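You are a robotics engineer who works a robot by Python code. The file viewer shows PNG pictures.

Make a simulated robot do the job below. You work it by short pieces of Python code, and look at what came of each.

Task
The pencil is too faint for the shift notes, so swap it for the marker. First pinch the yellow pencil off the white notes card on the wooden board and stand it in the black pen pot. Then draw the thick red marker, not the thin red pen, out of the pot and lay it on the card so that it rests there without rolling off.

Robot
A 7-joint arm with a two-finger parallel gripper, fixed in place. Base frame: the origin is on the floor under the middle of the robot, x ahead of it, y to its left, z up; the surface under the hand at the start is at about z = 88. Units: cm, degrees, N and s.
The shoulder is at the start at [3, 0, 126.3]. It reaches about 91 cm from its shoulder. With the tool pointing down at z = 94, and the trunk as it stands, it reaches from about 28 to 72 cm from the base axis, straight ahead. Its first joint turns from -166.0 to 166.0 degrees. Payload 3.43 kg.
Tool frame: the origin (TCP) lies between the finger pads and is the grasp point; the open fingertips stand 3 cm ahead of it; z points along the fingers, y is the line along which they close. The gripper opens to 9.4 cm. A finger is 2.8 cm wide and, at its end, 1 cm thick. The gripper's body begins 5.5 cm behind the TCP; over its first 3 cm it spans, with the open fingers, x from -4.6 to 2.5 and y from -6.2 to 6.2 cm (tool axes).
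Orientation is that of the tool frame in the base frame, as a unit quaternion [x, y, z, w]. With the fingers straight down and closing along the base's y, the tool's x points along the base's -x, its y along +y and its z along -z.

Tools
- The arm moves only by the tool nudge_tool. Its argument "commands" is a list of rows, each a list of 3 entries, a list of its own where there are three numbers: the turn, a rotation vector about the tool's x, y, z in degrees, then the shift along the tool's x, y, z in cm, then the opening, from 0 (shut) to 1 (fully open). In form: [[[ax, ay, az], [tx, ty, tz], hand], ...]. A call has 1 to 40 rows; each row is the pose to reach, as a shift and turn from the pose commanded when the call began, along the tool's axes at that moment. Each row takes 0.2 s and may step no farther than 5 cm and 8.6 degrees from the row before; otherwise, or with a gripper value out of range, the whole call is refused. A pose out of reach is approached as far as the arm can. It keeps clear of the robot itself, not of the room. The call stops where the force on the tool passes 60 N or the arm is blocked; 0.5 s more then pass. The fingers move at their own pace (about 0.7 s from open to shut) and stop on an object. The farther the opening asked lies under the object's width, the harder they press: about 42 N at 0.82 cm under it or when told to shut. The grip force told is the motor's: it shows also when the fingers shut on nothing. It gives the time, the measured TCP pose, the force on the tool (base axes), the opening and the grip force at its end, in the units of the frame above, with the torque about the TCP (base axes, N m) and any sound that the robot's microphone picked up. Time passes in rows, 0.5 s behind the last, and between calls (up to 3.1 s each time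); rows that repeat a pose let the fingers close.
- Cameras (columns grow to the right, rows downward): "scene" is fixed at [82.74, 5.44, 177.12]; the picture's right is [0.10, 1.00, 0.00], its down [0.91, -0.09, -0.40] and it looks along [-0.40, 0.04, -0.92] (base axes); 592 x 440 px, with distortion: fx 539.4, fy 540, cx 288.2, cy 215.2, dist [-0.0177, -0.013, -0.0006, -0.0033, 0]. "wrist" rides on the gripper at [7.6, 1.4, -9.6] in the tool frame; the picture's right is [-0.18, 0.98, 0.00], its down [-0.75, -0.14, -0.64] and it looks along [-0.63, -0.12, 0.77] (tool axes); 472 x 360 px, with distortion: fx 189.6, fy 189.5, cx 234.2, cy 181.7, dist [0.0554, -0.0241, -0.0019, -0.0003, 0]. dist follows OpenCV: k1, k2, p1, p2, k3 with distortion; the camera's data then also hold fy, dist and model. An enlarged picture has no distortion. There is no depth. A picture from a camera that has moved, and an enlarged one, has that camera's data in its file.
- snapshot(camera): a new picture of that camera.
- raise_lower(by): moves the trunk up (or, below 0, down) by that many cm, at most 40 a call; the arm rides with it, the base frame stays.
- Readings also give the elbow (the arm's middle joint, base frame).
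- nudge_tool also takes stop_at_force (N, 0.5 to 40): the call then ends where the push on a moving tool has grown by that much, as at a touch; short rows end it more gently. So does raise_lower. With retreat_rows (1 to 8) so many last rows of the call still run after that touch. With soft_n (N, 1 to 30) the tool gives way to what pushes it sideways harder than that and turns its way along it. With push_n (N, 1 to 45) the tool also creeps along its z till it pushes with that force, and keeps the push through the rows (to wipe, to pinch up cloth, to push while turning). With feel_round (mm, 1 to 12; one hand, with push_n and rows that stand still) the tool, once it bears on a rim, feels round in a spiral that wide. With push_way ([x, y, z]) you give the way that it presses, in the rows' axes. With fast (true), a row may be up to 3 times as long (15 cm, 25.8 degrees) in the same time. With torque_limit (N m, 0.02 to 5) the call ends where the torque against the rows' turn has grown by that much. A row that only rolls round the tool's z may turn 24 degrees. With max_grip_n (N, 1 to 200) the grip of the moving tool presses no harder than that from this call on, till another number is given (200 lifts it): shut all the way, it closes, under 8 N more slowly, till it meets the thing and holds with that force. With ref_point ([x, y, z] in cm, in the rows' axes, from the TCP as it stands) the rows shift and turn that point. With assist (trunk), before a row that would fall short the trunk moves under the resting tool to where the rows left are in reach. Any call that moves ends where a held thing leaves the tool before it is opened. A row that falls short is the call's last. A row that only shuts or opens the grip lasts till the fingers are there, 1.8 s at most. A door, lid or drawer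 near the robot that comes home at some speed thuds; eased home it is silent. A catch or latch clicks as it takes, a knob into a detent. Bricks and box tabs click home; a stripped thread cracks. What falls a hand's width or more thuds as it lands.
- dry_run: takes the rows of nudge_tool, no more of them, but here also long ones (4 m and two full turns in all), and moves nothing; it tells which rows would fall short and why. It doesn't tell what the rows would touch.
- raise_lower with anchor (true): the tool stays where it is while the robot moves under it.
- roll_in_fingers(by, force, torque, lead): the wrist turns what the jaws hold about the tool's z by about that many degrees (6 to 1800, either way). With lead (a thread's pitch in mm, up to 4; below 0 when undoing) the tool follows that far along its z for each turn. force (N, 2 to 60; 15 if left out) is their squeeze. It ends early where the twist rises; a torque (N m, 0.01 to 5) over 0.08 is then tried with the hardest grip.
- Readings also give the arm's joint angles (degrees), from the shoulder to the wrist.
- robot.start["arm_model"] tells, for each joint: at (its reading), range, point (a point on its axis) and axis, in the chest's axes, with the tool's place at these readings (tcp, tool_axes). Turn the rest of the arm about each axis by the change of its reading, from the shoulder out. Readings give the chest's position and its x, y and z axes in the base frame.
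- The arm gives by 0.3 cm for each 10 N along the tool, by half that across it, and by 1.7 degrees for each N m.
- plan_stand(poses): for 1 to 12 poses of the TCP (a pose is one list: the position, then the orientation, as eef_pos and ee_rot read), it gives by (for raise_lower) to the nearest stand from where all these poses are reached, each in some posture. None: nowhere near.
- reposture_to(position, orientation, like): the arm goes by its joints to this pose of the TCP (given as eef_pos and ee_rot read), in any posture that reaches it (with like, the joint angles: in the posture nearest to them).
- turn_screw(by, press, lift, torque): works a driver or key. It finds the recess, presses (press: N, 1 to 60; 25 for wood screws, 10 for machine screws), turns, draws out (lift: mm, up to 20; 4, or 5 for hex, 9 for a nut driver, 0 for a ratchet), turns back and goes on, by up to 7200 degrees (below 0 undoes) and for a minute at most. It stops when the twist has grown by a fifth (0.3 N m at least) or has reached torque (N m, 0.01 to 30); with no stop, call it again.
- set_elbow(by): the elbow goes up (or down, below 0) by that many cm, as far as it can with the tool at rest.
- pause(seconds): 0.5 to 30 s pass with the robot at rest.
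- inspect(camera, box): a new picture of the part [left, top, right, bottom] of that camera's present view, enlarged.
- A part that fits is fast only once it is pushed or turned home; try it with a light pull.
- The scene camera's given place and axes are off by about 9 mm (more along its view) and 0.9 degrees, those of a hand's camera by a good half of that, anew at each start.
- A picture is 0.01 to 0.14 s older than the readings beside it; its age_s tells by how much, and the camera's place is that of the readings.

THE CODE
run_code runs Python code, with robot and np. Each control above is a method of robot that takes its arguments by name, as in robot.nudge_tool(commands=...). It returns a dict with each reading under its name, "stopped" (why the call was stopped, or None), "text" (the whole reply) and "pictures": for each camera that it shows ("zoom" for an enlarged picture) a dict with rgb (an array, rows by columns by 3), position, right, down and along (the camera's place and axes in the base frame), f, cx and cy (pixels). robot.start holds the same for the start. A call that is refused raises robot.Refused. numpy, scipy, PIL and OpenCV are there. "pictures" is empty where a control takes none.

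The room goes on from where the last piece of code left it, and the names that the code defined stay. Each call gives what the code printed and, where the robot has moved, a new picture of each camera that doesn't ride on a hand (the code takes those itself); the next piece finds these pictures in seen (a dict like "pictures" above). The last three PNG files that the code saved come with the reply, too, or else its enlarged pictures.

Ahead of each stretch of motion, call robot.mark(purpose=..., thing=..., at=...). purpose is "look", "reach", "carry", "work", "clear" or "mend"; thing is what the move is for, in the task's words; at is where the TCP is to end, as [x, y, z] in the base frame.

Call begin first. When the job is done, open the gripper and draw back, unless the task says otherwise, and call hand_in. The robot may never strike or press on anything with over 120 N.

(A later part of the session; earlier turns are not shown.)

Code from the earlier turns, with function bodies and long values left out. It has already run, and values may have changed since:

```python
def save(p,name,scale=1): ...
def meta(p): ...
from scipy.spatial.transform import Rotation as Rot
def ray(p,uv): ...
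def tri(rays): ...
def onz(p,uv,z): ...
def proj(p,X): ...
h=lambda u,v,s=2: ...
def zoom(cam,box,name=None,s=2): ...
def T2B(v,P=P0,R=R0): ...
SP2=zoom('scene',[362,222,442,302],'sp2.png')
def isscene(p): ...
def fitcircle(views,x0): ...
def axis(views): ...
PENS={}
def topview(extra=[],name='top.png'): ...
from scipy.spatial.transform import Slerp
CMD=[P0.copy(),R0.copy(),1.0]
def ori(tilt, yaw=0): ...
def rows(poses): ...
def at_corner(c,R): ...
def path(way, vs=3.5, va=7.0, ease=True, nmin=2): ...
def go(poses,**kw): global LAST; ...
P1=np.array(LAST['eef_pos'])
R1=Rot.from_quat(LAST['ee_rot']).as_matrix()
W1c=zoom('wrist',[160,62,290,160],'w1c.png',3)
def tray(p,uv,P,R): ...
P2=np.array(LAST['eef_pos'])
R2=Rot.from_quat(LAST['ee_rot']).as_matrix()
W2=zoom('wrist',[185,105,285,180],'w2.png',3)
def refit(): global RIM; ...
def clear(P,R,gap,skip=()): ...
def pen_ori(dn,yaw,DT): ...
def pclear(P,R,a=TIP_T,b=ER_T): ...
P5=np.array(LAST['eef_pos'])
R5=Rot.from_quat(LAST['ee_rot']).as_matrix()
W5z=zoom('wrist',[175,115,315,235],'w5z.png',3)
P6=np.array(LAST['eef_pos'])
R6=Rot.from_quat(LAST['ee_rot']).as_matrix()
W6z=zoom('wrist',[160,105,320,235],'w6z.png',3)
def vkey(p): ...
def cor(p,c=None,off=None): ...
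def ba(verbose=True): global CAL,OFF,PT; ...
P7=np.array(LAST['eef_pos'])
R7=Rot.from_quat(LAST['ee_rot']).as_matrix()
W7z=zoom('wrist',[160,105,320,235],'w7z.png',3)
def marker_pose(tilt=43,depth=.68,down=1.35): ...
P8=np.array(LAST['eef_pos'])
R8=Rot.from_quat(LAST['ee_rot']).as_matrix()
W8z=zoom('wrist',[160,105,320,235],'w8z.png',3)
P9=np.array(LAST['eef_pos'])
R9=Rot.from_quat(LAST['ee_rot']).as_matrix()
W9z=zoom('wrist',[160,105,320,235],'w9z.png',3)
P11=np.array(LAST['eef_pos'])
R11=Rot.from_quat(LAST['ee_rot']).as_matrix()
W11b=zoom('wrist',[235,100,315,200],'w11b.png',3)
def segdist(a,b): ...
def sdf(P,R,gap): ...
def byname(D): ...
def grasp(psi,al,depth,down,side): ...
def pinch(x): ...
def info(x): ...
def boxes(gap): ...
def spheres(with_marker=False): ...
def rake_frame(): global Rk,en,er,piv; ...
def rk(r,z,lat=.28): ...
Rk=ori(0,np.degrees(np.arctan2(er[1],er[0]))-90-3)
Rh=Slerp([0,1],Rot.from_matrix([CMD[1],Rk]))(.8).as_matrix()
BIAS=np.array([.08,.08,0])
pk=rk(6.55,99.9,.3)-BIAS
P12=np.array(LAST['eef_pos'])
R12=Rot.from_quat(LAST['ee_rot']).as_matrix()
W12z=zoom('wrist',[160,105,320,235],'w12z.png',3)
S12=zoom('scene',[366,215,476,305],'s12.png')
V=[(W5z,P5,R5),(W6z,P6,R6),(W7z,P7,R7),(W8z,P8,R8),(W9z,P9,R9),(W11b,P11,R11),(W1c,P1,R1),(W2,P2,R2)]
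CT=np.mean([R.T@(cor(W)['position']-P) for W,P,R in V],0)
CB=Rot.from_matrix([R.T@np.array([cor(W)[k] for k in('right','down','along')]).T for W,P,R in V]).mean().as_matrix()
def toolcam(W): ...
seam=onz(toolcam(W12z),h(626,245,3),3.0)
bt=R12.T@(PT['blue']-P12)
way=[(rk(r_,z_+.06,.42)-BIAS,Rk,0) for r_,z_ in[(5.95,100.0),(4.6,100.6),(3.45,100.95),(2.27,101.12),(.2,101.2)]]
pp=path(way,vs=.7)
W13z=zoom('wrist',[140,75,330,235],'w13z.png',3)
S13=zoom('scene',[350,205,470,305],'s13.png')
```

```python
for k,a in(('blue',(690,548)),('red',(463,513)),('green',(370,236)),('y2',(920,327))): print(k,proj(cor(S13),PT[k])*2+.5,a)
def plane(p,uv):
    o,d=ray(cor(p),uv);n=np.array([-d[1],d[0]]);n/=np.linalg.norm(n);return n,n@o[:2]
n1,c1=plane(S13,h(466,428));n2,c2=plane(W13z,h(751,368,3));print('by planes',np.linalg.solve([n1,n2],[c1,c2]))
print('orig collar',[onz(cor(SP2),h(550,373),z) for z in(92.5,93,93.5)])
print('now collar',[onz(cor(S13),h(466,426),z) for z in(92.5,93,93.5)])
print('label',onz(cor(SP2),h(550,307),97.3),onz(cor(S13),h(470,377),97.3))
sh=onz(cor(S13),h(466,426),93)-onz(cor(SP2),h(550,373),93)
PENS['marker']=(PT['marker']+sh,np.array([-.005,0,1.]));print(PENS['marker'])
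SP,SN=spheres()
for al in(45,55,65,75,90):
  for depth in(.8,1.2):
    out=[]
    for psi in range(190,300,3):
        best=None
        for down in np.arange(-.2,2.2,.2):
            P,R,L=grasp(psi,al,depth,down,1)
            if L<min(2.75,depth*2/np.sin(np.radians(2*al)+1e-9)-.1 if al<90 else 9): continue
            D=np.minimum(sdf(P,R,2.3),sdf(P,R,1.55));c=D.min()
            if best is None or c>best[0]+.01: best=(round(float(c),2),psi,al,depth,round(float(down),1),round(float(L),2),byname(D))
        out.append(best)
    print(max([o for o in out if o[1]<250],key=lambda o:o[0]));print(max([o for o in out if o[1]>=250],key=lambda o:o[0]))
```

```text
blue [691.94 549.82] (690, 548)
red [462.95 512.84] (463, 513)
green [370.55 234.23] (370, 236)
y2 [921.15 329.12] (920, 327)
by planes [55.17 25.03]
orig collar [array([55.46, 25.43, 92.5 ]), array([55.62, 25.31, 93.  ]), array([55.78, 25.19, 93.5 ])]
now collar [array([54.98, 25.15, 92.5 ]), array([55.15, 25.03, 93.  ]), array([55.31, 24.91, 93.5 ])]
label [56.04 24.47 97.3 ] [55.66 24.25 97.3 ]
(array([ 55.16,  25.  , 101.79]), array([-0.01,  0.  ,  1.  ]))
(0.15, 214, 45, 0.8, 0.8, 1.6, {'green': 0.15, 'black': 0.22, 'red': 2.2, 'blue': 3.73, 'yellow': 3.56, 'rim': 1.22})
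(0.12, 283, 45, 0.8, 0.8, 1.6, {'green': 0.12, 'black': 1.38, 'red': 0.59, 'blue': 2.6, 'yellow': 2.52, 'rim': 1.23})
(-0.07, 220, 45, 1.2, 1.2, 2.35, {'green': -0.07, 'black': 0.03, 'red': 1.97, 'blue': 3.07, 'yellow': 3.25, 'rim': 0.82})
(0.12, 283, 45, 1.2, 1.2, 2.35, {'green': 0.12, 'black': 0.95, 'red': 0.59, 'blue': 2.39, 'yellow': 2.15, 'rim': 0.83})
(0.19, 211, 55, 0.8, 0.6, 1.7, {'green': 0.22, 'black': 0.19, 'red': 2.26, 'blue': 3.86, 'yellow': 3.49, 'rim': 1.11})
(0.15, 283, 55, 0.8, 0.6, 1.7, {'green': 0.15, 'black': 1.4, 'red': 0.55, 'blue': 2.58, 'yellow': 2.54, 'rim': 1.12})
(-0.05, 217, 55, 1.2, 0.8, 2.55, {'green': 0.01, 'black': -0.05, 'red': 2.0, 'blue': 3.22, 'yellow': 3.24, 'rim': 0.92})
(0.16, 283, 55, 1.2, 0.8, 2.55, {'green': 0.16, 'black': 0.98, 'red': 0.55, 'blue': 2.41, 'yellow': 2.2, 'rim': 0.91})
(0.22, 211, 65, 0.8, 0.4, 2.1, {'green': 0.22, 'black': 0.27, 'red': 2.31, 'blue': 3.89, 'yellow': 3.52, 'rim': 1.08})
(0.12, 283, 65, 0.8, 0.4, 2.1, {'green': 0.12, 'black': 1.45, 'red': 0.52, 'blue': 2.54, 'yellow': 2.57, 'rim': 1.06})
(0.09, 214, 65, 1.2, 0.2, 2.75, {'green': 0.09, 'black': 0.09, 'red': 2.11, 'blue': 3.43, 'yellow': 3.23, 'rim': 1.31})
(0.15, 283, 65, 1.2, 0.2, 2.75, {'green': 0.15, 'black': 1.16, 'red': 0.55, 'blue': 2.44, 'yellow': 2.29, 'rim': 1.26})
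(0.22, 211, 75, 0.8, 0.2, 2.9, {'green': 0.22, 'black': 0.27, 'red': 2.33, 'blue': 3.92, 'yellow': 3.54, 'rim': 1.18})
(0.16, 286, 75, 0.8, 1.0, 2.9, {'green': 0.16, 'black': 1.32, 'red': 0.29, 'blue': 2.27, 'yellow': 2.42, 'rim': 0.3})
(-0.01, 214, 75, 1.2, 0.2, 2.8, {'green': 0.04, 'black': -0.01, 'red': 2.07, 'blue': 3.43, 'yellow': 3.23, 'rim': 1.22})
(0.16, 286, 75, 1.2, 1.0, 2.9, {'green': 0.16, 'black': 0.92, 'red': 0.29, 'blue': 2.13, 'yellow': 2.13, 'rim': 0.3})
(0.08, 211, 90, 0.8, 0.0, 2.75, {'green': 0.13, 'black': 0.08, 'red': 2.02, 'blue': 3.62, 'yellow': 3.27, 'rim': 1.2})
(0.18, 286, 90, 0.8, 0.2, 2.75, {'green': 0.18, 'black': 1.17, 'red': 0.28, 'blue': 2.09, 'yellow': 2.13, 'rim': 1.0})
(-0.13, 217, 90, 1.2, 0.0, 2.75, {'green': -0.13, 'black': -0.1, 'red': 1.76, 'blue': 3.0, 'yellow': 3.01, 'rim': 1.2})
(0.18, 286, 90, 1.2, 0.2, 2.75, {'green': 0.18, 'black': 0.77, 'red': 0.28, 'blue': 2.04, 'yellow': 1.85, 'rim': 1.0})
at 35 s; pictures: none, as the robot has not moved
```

```python
PENS['marker']=(np.array([55.14,25.02,101.79]),np.array([-.005,0,1.]))
SP,SN=spheres(True)
for psi in(281,282,283,284,285,286):
    P,R,L=grasp(psi,60,1.2,1.0,1);print(psi,L,byname(sdf(P,R,2.55)),byname(sdf(P,R,1.55))['green'])
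pm,Rm,L=grasp(284,60,1.2,1.0,1)
sl=Slerp([0,1],Rot.from_matrix([CMD[1],Rm]))
w1=(CMD[0]+[-.15,-.5,2.4],sl(.1).as_matrix(),.0);w2=(np.array([56.2,24.4,108.2]),sl(.6).as_matrix(),.15);w2b=(pm+[0,.2,6.3],sl(.97).as_matrix(),.265);w3=(pm+[0,0,4.6],Rm,.265)
pp=path([w1,w2,w2b,w3],vs=1.2,va=7)
print(len(pp),robot.dry_run(commands=rows(pp+[(pm,Rm,.265),(pm+[0,0,19],Rm,0)]))['text'])
for p,r,g in pp: print(p,round(g,2),byname(sdf(p,r,g*9.4)))
```

```text
281 2.75 {'marker': 0.41, 'green': 0.49, 'black': 1.13, 'red': 0.51, 'blue': 2.29, 'yellow': 2.12, 'rim': 0.58} -0.01
282 2.75 {'marker': 0.41, 'green': 0.55, 'black': 1.1, 'red': 0.46, 'blue': 2.27, 'yellow': 2.1, 'rim': 0.59} 0.05
283 2.75 {'marker': 0.41, 'green': 0.6, 'black': 1.07, 'red': 0.4, 'blue': 2.24, 'yellow': 2.08, 'rim': 0.59} 0.1
284 2.75 {'marker': 0.4, 'green': 0.66, 'black': 1.05, 'red': 0.35, 'blue': 2.22, 'yellow': 2.06, 'rim': 0.58} 0.16
285 2.75 {'marker': 0.4, 'green': 0.6, 'black': 1.02, 'red': 0.29, 'blue': 2.19, 'yellow': 2.05, 'rim': 0.58} 0.11
286 2.75 {'marker': 0.4, 'green': 0.54, 'black': 0.99, 'red': 0.24, 'blue': 2.17, 'yellow': 2.03, 'rim': 0.57} 0.04
18 every row is in reach
[ 57.18  26.31 104.74] 0.0 {'marker': 0.16, 'green': 2.59, 'black': 0.84, 'red': 2.94, 'blue': 1.44, 'yellow': 0.77, 'rim': 4.18}
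[ 57.13  26.15 105.7 ] 0.0 {'marker': 0.88, 'green': 2.57, 'black': 1.12, 'red': 3.25, 'blue': 1.65, 'yellow': 1.03, 'rim': 5.18}
[ 57.06  25.91 106.63] 0.0 {'marker': 1.73, 'green': 2.52, 'black': 1.71, 'red': 3.47, 'blue': 2.12, 'yellow': 1.25, 'rim': 6.1}
[ 56.96  25.69 107.02] 0.02 {'marker': 2.06, 'green': 2.37, 'black': 2.02, 'red': 3.54, 'blue': 2.42, 'yellow': 1.33, 'rim': 6.45}
[ 56.85  25.48 107.36] 0.04 {'marker': 2.34, 'green': 2.3, 'black': 2.3, 'red': 3.6, 'blue': 2.75, 'yellow': 1.45, 'rim': 6.76}
[ 56.73  25.28 107.64] 0.06 {'marker': 2.58, 'green': 2.3, 'black': 2.58, 'red': 3.64, 'blue': 3.09, 'yellow': 1.66, 'rim': 7.03}
[ 56.6   25.07 107.87] 0.08 {'marker': 2.78, 'green': 2.36, 'black': 2.84, 'red': 3.64, 'blue': 3.45, 'yellow': 1.96, 'rim': 7.24}
[ 56.47  24.87 108.04] 0.1 {'marker': 2.93, 'green': 2.44, 'black': 3.09, 'red': 3.66, 'blue': 3.74, 'yellow': 2.24, 'rim': 7.39}
[ 56.35  24.67 108.15] 0.12 {'marker': 3.05, 'green': 2.49, 'black': 3.3, 'red': 3.7, 'blue': 3.93, 'yellow': 2.47, 'rim': 7.52}
[ 56.23  24.46 108.2 ] 0.14 {'marker': 3.13, 'green': 2.48, 'black': 3.46, 'red': 3.75, 'blue': 4.03, 'yellow': 2.62, 'rim': 7.58}
[ 56.11  24.23 108.18] 0.17 {'marker': 3.17, 'green': 2.4, 'black': 3.56, 'red': 3.81, 'blue': 4.04, 'yellow': 2.73, 'rim': 7.58}
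[ 55.98  23.98 108.12] 0.19 {'marker': 3.18, 'green': 2.24, 'black': 3.63, 'red': 3.92, 'blue': 4.0, 'yellow': 2.8, 'rim': 7.53}
[ 55.84  23.73 107.99] 0.21 {'marker': 3.16, 'green': 2.08, 'black': 3.71, 'red': 3.99, 'blue': 3.98, 'yellow': 2.9, 'rim': 7.43}
[ 55.73  23.5  107.8 ] 0.23 {'marker': 3.1, 'green': 1.91, 'black': 3.69, 'red': 3.93, 'blue': 3.98, 'yellow': 3.02, 'rim': 7.27}
[ 55.66  23.29 107.55] 0.25 {'marker': 2.98, 'green': 1.61, 'black': 3.59, 'red': 3.81, 'blue': 3.93, 'yellow': 3.1, 'rim': 7.03}
[ 55.65  23.12 107.09] 0.27 {'marker': 2.6, 'green': 1.17, 'black': 3.38, 'red': 3.46, 'blue': 3.72, 'yellow': 3.03, 'rim': 6.58}
[ 55.65  23.03 106.18] 0.27 {'marker': 1.73, 'green': 0.6, 'black': 2.96, 'red': 2.73, 'blue': 3.35, 'yellow': 2.79, 'rim': 5.68}
[ 55.65  22.98 105.68] 0.27 {'marker': 1.26, 'green': 0.51, 'black': 2.74, 'red': 2.33, 'blue': 3.21, 'yellow': 2.74, 'rim': 5.17}
at 35 s; pictures: scene
```

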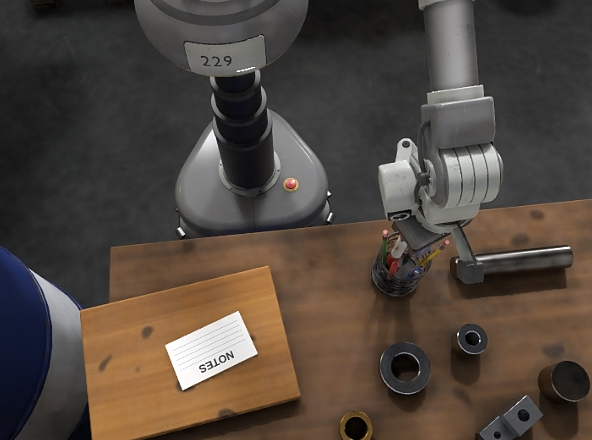

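```python
w1=(CMD[0]+[0,-.15,2.4],sl(.1).as_matrix(),.0);w3=(pm+[0,0,4.8]-BIAS,Rm,.265)
pp=path([w1,w2,w2b,w3],vs=1.2,va=7)
robot.mark(purpose='mend',thing='thick red marker',at=pm.tolist())
go(pp)
P14=np.array(LAST['eef_pos']);R14=Rot.from_quat(LAST['ee_rot']).as_matrix()
W14z=zoom('wrist',[160,105,320,235],'w14z.png',3)
S14=zoom('scene',[345,190,485,305],'s14.png')
for k in('marker','black','green','blue','red'): print(k,proj(cor(W14z),PENS[k][0])*3+1,proj(cor(S14),PENS[k][0])*2+.5)
```

```text
t: 39.3
eef_pos: [55.72, 22.83, 105.72]
ee_rot: [0.533, 0.683, 0.309, -0.393]
force: [0.1, 0.6, 1.0]
ft_torque: [0.0, 0.01, -0.02]
finger_gap: 2.63
grip_force: 0.0
joint angles: [0.0, 61.8, 9.1, 81.1, 57.9, 66.3, 42.0]
elbow: [36.62, 0.67, 140.39]
joints allow a turn about the tool's z of: [130.0, -280.0]
trunk travel left (down, up): [-27.3, 31.7]
chest position: [0.02, 0.09, 126.24]
chest axes: [[1.0, 0.0, -0.0003], [0.0, 1.0, 0.0], [0.0003, 0.0, 1.0]]
cmd [ 55.57  22.9  105.88] [0.532, 0.683, 0.309, -0.392]
marker [693.91 518.91] [520.75 335.47]
black [710.85 251.28] [672.37 302.69]
green [651.22 797.56] [359.94 319.44]
blue [1255.46  432.48] [639.38 593.85]
red [1132.47  775.18] [440.28 561.69]
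at 39 s; pictures: scene, w14z.png, s14.png
```

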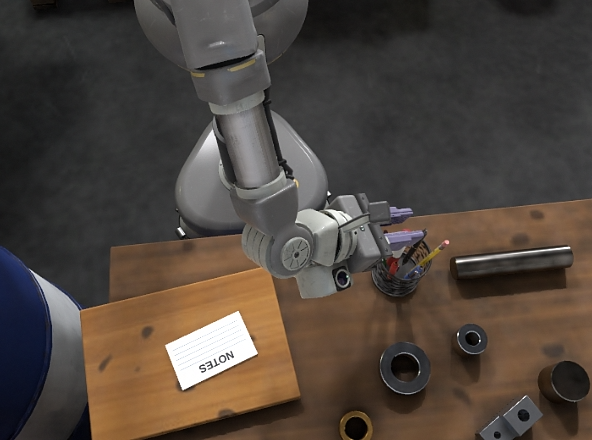

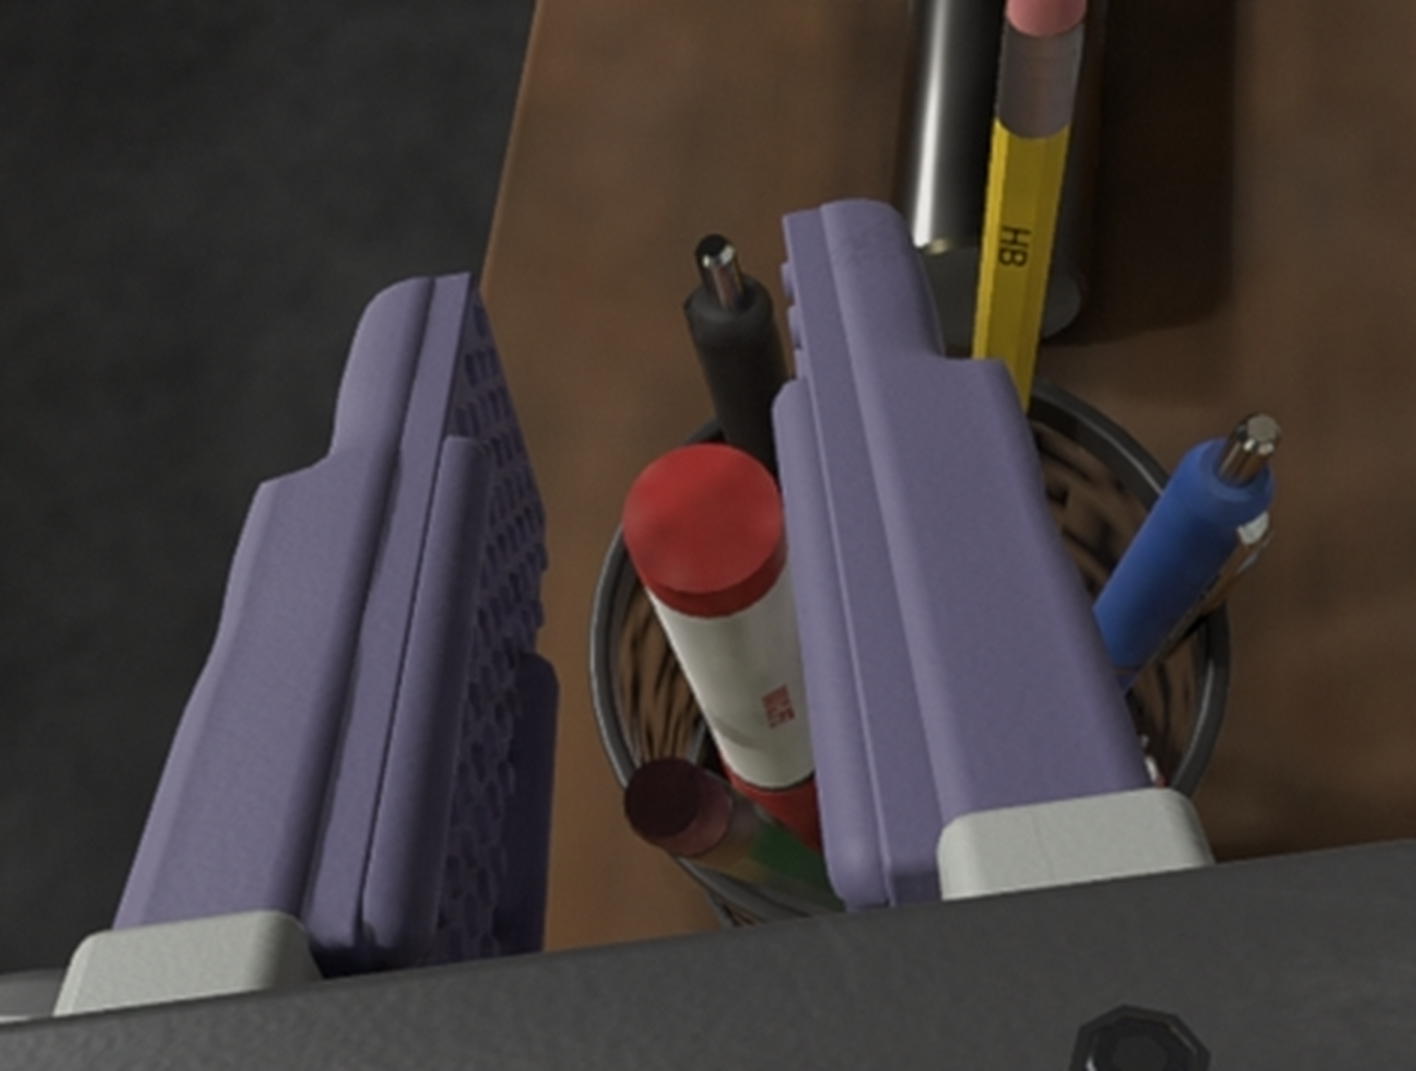

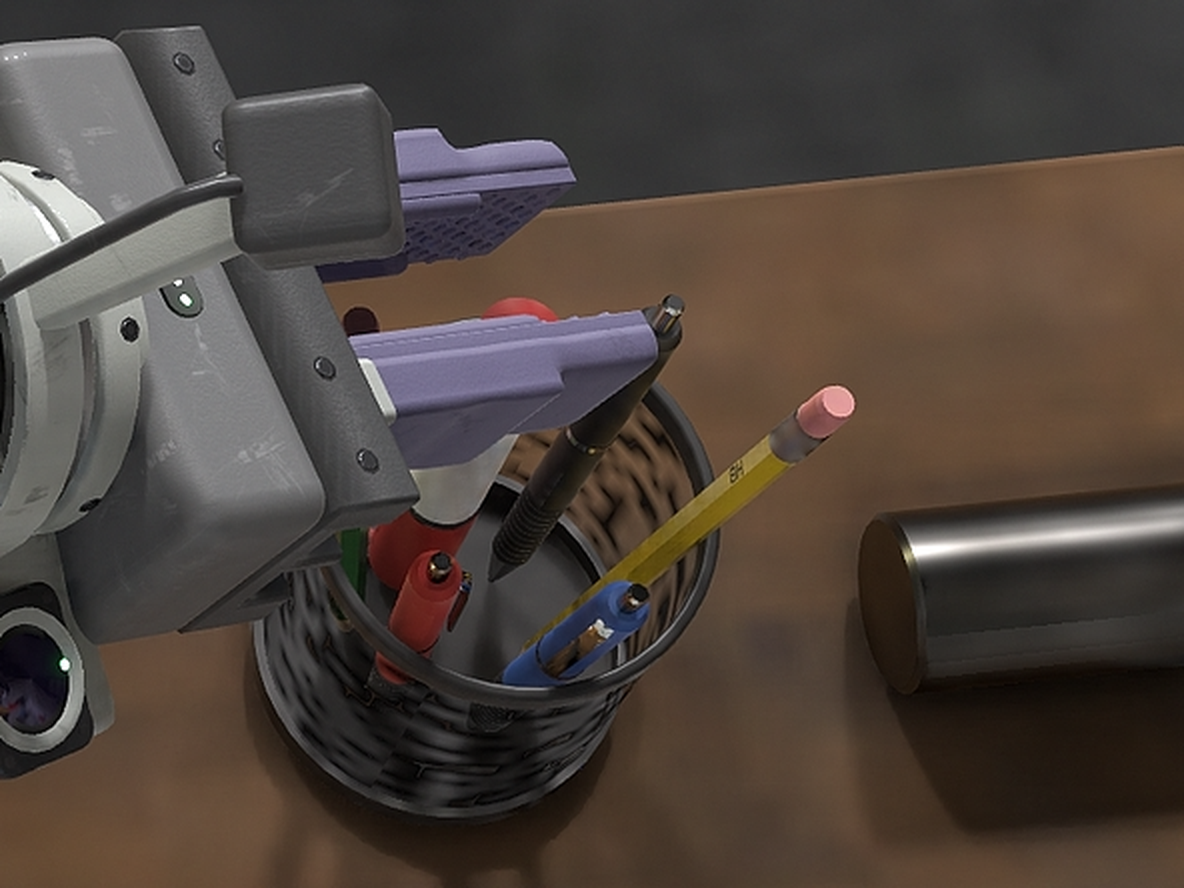

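```python
tc=toolcam(W14z)
mid=np.mean([onz(tc,h(*uv,3),3.0) for uv in[(470,273),(782,215)]],0);print('mid',mid)
def rel(uv,z,W,P,R):
    o,d=ray(toolcam(W),h(*uv,3));o=R@(o-[0,mid[1],0]);d=R@d;return o+d*(z-P[2]-o[2])/d[2]
Pz=(P14+w3[0])/2
est=[]
for k,uv in dict(marker=(704,518),green=(662,798),black=(714,250),blue=(1263,430)).items():
    v=rel(uv,PENS[k][0][2],W14z,Pz,R14);est.append(PENS[k][0]-v);print(k,'tool',R14.T@v,'TCP implied',est[-1])
err=np.r_[(est[0]-w3[0])[:2],-.1];print('err',err)
assert np.linalg.norm(err)<.35
pc=pm-err
robot.mark(purpose='reach',thing='thick red marker',at=pm.tolist())
go(path([(pc,Rm,.265)],vs=.65),stop_at_force=3.5)
P15=np.array(LAST['eef_pos']);R15=Rot.from_quat(LAST['ee_rot']).as_matrix()
W15z=zoom('wrist',[160,105,320,235],'w15z.png',3)
S15=zoom('scene',[345,190,485,305],'s15.png')
```

```text
mid [1.24 0.03 3.  ]
marker tool [-2.42  0.09  3.83] TCP implied [ 55.55  22.95 105.8 ]
green tool [-1.27 -0.18 -1.32] TCP implied [ 55.57  22.96 105.8 ]
black tool [-0.39  0.62  5.86] TCP implied [ 55.62  22.96 105.8 ]
blue tool [-2.05  5.72  3.27] TCP implied [ 55.6   22.94 105.8 ]
err [-0.03  0.05 -0.1 ]
t: 41.9
eef_pos: [55.76, 22.98, 101.15]
ee_rot: [0.533, 0.683, 0.309, -0.393]
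force: [0.0, 0.8, 0.6]
ft_torque: [0.0, -0.01, 0.02]
finger_gap: 2.63
grip_force: 0.0
joint angles: [0.0, 67.9, 9.2, 77.7, 57.9, 65.0, 39.7]
elbow: [38.02, 0.39, 136.51]
joints allow a turn about the tool's z of: [140.0, -280.0]
trunk travel left (down, up): [-27.3, 31.7]
chest position: [0.03, 0.09, 126.24]
chest axes: [[1.0, 0.0, -0.0004], [0.0, 1.0, 0.0], [0.0004, 0.0, 1.0]]
cmd [ 55.68  22.94 101.18] [0.532, 0.683, 0.309, -0.392]
at 42 s; pictures: scene, w15z.png, s15.png
```

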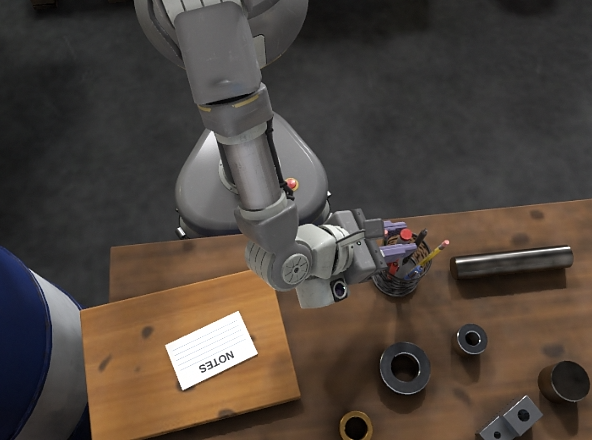

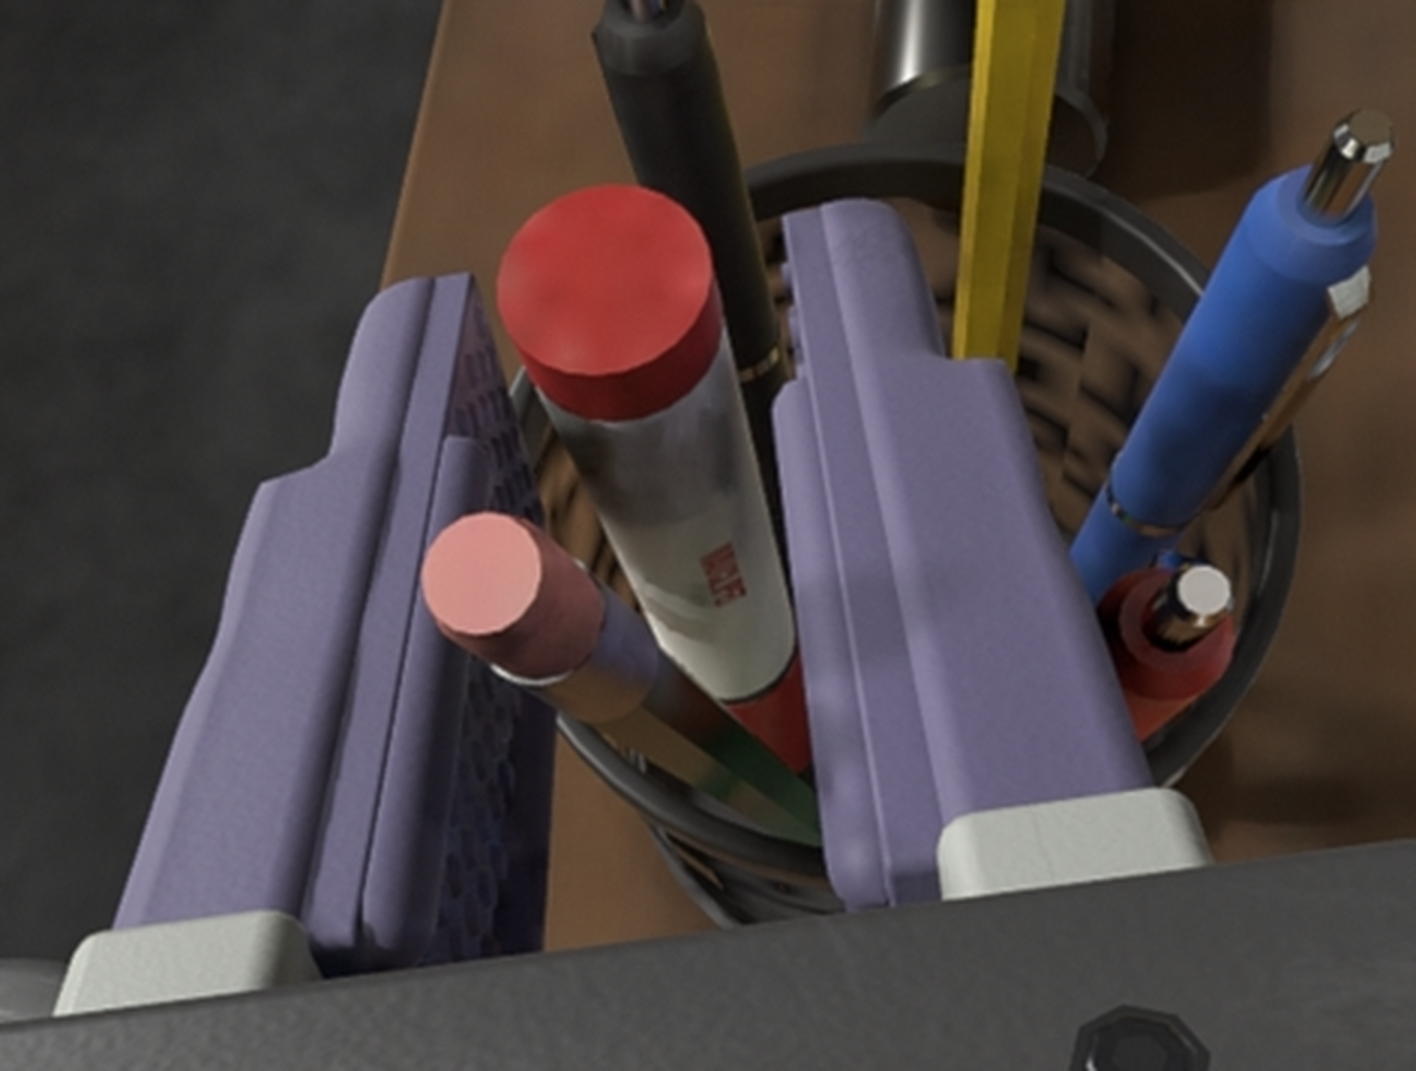

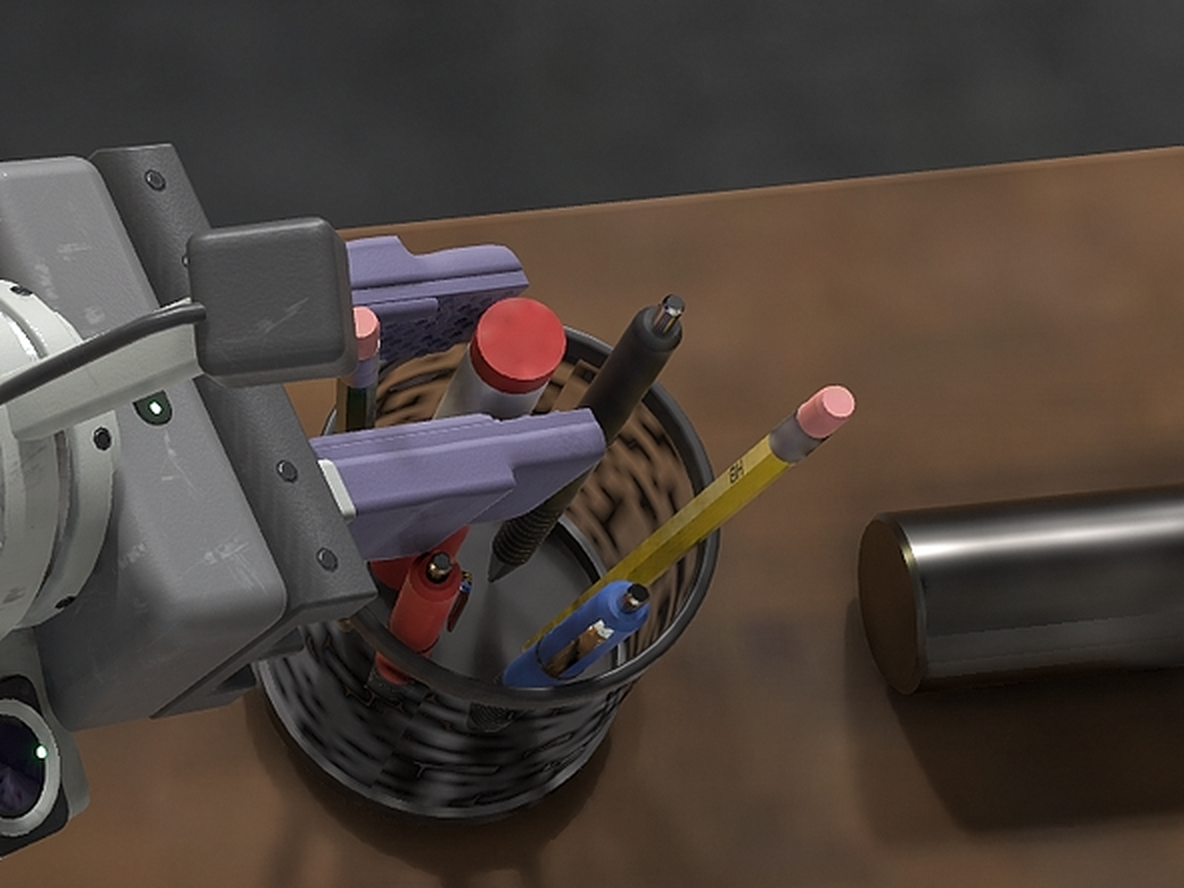

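```python
for k,uv in dict(marker=(605,279),green=(482,574)).items():
    v=rel(uv,PENS[k][0][2],W15z,P15,R15);print(k,'tool',R15.T@v,'TCP implied',PENS[k][0]-v)
robot.mark(purpose='mend',thing='thick red marker',at=pc.tolist())
go([(pc,Rm,0.0)],max_grip_n=200)
P16=np.array(LAST['eef_pos']);R16=Rot.from_quat(LAST['ee_rot']).as_matrix()
W16z=zoom('wrist',[160,105,320,235],'w16z.png',3)
S16=zoom('scene',[345,190,485,305],'s16.png')
```

```text
marker tool [ 1.66 -0.05  1.59] TCP implied [ 55.72  22.9  101.15]
green tool [ 2.8  -0.33 -3.58] TCP implied [ 55.74  22.92 101.15]
t: 42.6
eef_pos: [55.7, 22.99, 100.97]
ee_rot: [0.533, 0.682, 0.309, -0.393]
force: [-1.0, 0.6, 0.9]
mean force: [-0.15, -0.23, -0.39]
ft_torque: [-0.02, 0.01, -0.01]
finger_gap: 1.5
grip_force: 41.5
joint angles: [0.0, 67.9, 9.2, 77.8, 57.9, 64.9, 39.6]
elbow: [38.02, 0.39, 136.51]
joints allow a turn about the tool's z of: [140.0, -280.0]
trunk travel left (down, up): [-27.3, 31.7]
chest position: [0.02, 0.1, 126.24]
chest axes: [[1.0, 0.0, -0.0003], [0.0, 1.0, 0.0], [0.0003, 0.0, 1.0]]
cmd [ 55.68  22.94 101.18] [0.532, 0.683, 0.309, -0.392]
at 43 s; pictures: scene, w16z.png, s16.png
```

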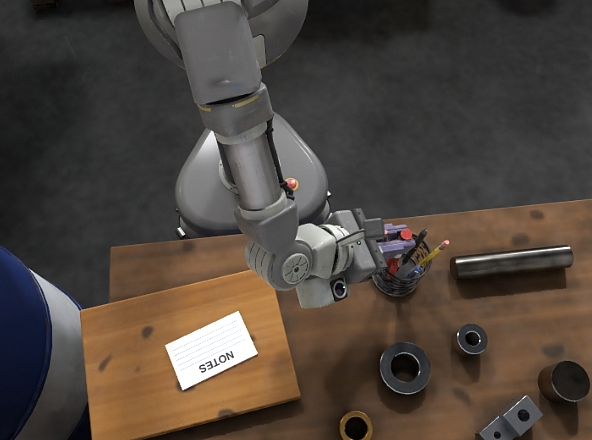

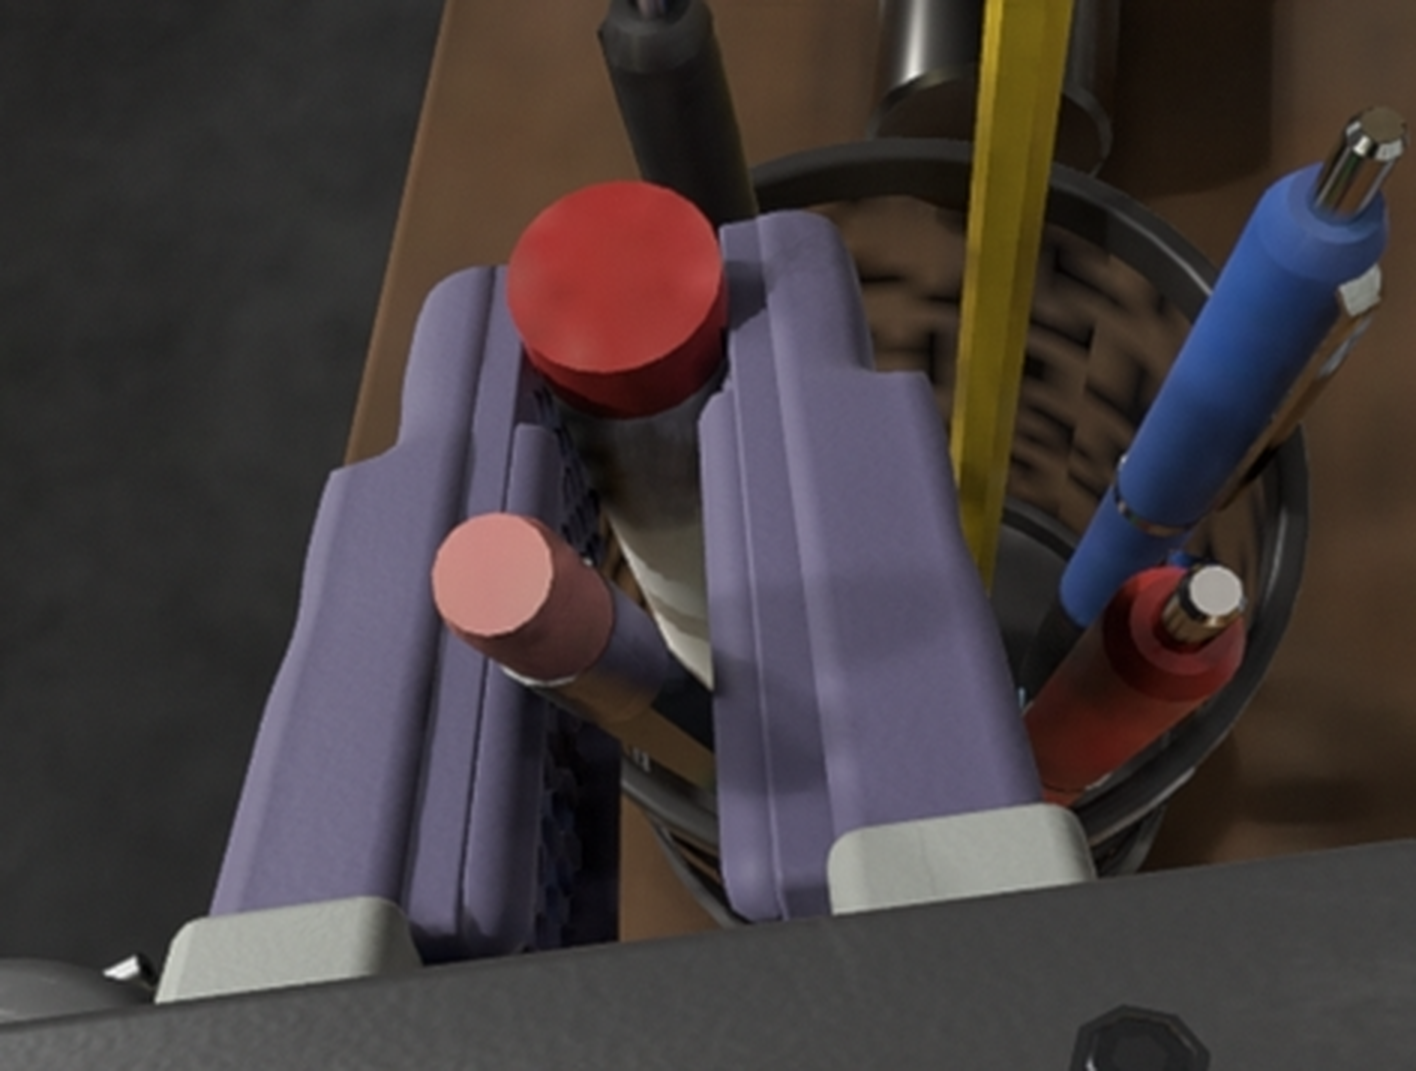

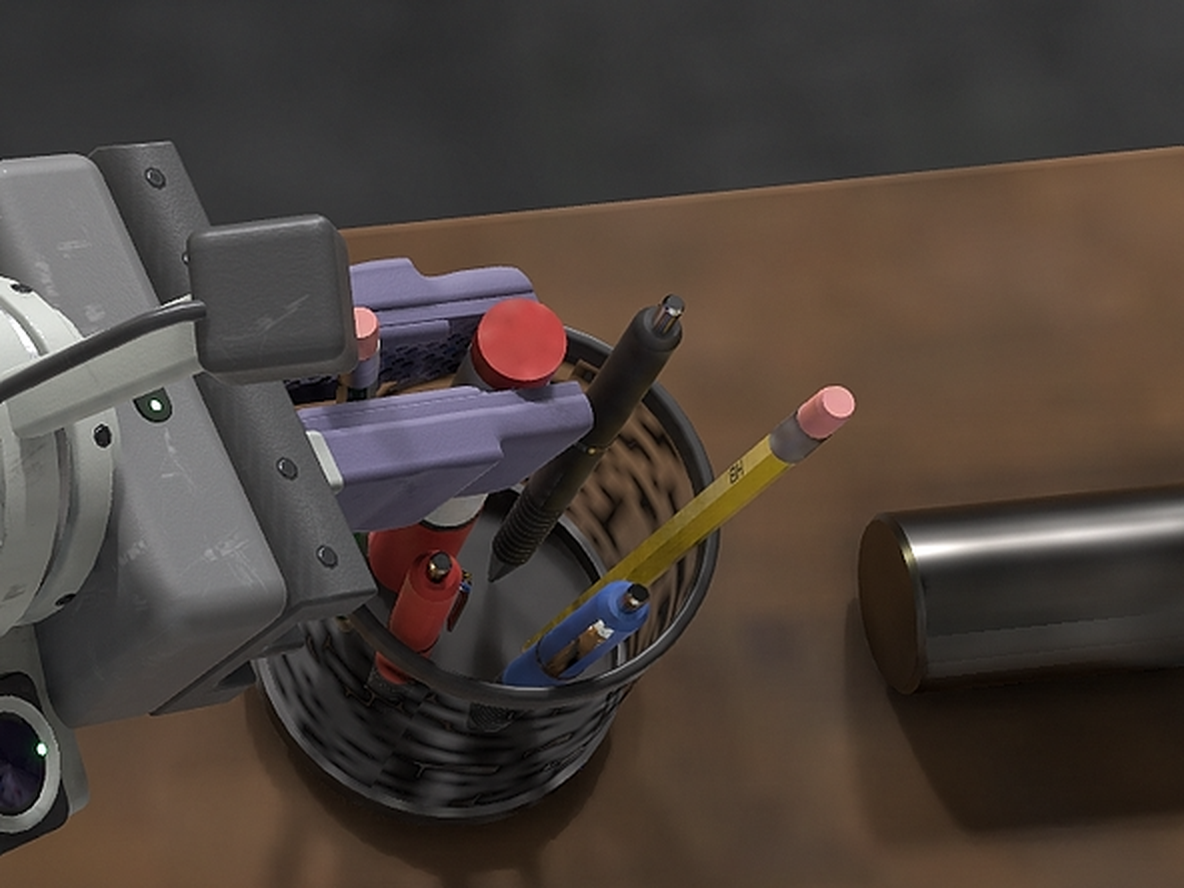

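```python
Pa=(P15+P16+pc)/3
top=onz(cor(S16),h(523,337),101.79);mb=np.array([55.19,25.02,88.0])
MT_T=R16.T@(top-Pa);MB_T=R16.T@(mb-Pa);print(top,MT_T,MB_T)
pu=pc+[.3,.1,8]
robot.mark(purpose='carry',thing='thick red marker',at=pu.tolist())
go(path([(pc+[0,0,4.4],Rm,0),(pu,Rm,0)],vs=1.0))
P17=np.array(LAST['eef_pos']);R17=Rot.from_quat(LAST['ee_rot']).as_matrix()
W17z=zoom('wrist',[160,105,320,235],'w17z.png',3)
S17=zoom('scene',[345,190,485,305],'s17.png')
print('pred',proj(cor(S17),T2B(MT_T,P17,R17))*2+.5,proj(cor(S17),T2B(MB_T,P17,R17))*2+.5)
```

```text
[ 55.18  25.05 101.79] [ 1.67 -0.01  1.52] [-10.29  -0.05   8.38]
t: 45.2
eef_pos: [56.08, 23.12, 109.07]
ee_rot: [0.533, 0.683, 0.308, -0.393]
force: [0.0, -0.2, 1.0]
ft_torque: [0.0, 0.03, -0.01]
finger_gap: 1.51
grip_force: 41.3
joint angles: [-0.6, 58.4, 8.4, 81.3, 57.9, 68.2, 44.8]
elbow: [35.89, 0.89, 142.35]
joints allow a turn about the tool's z of: [130.0, -290.0]
trunk travel left (down, up): [-27.3, 31.7]
chest position: [0.02, 0.1, 126.21]
chest axes: [[1.0, 0.0, -0.0003], [0.0, 1.0, -0.0001], [0.0003, 0.0001, 1.0]]
cmd [ 55.98  23.04 109.18] [0.532, 0.683, 0.309, -0.392]
pred [621.71 190.06] [476.82 456.56]
at 45 s; pictures: scene, w17z.png, s17.png
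```

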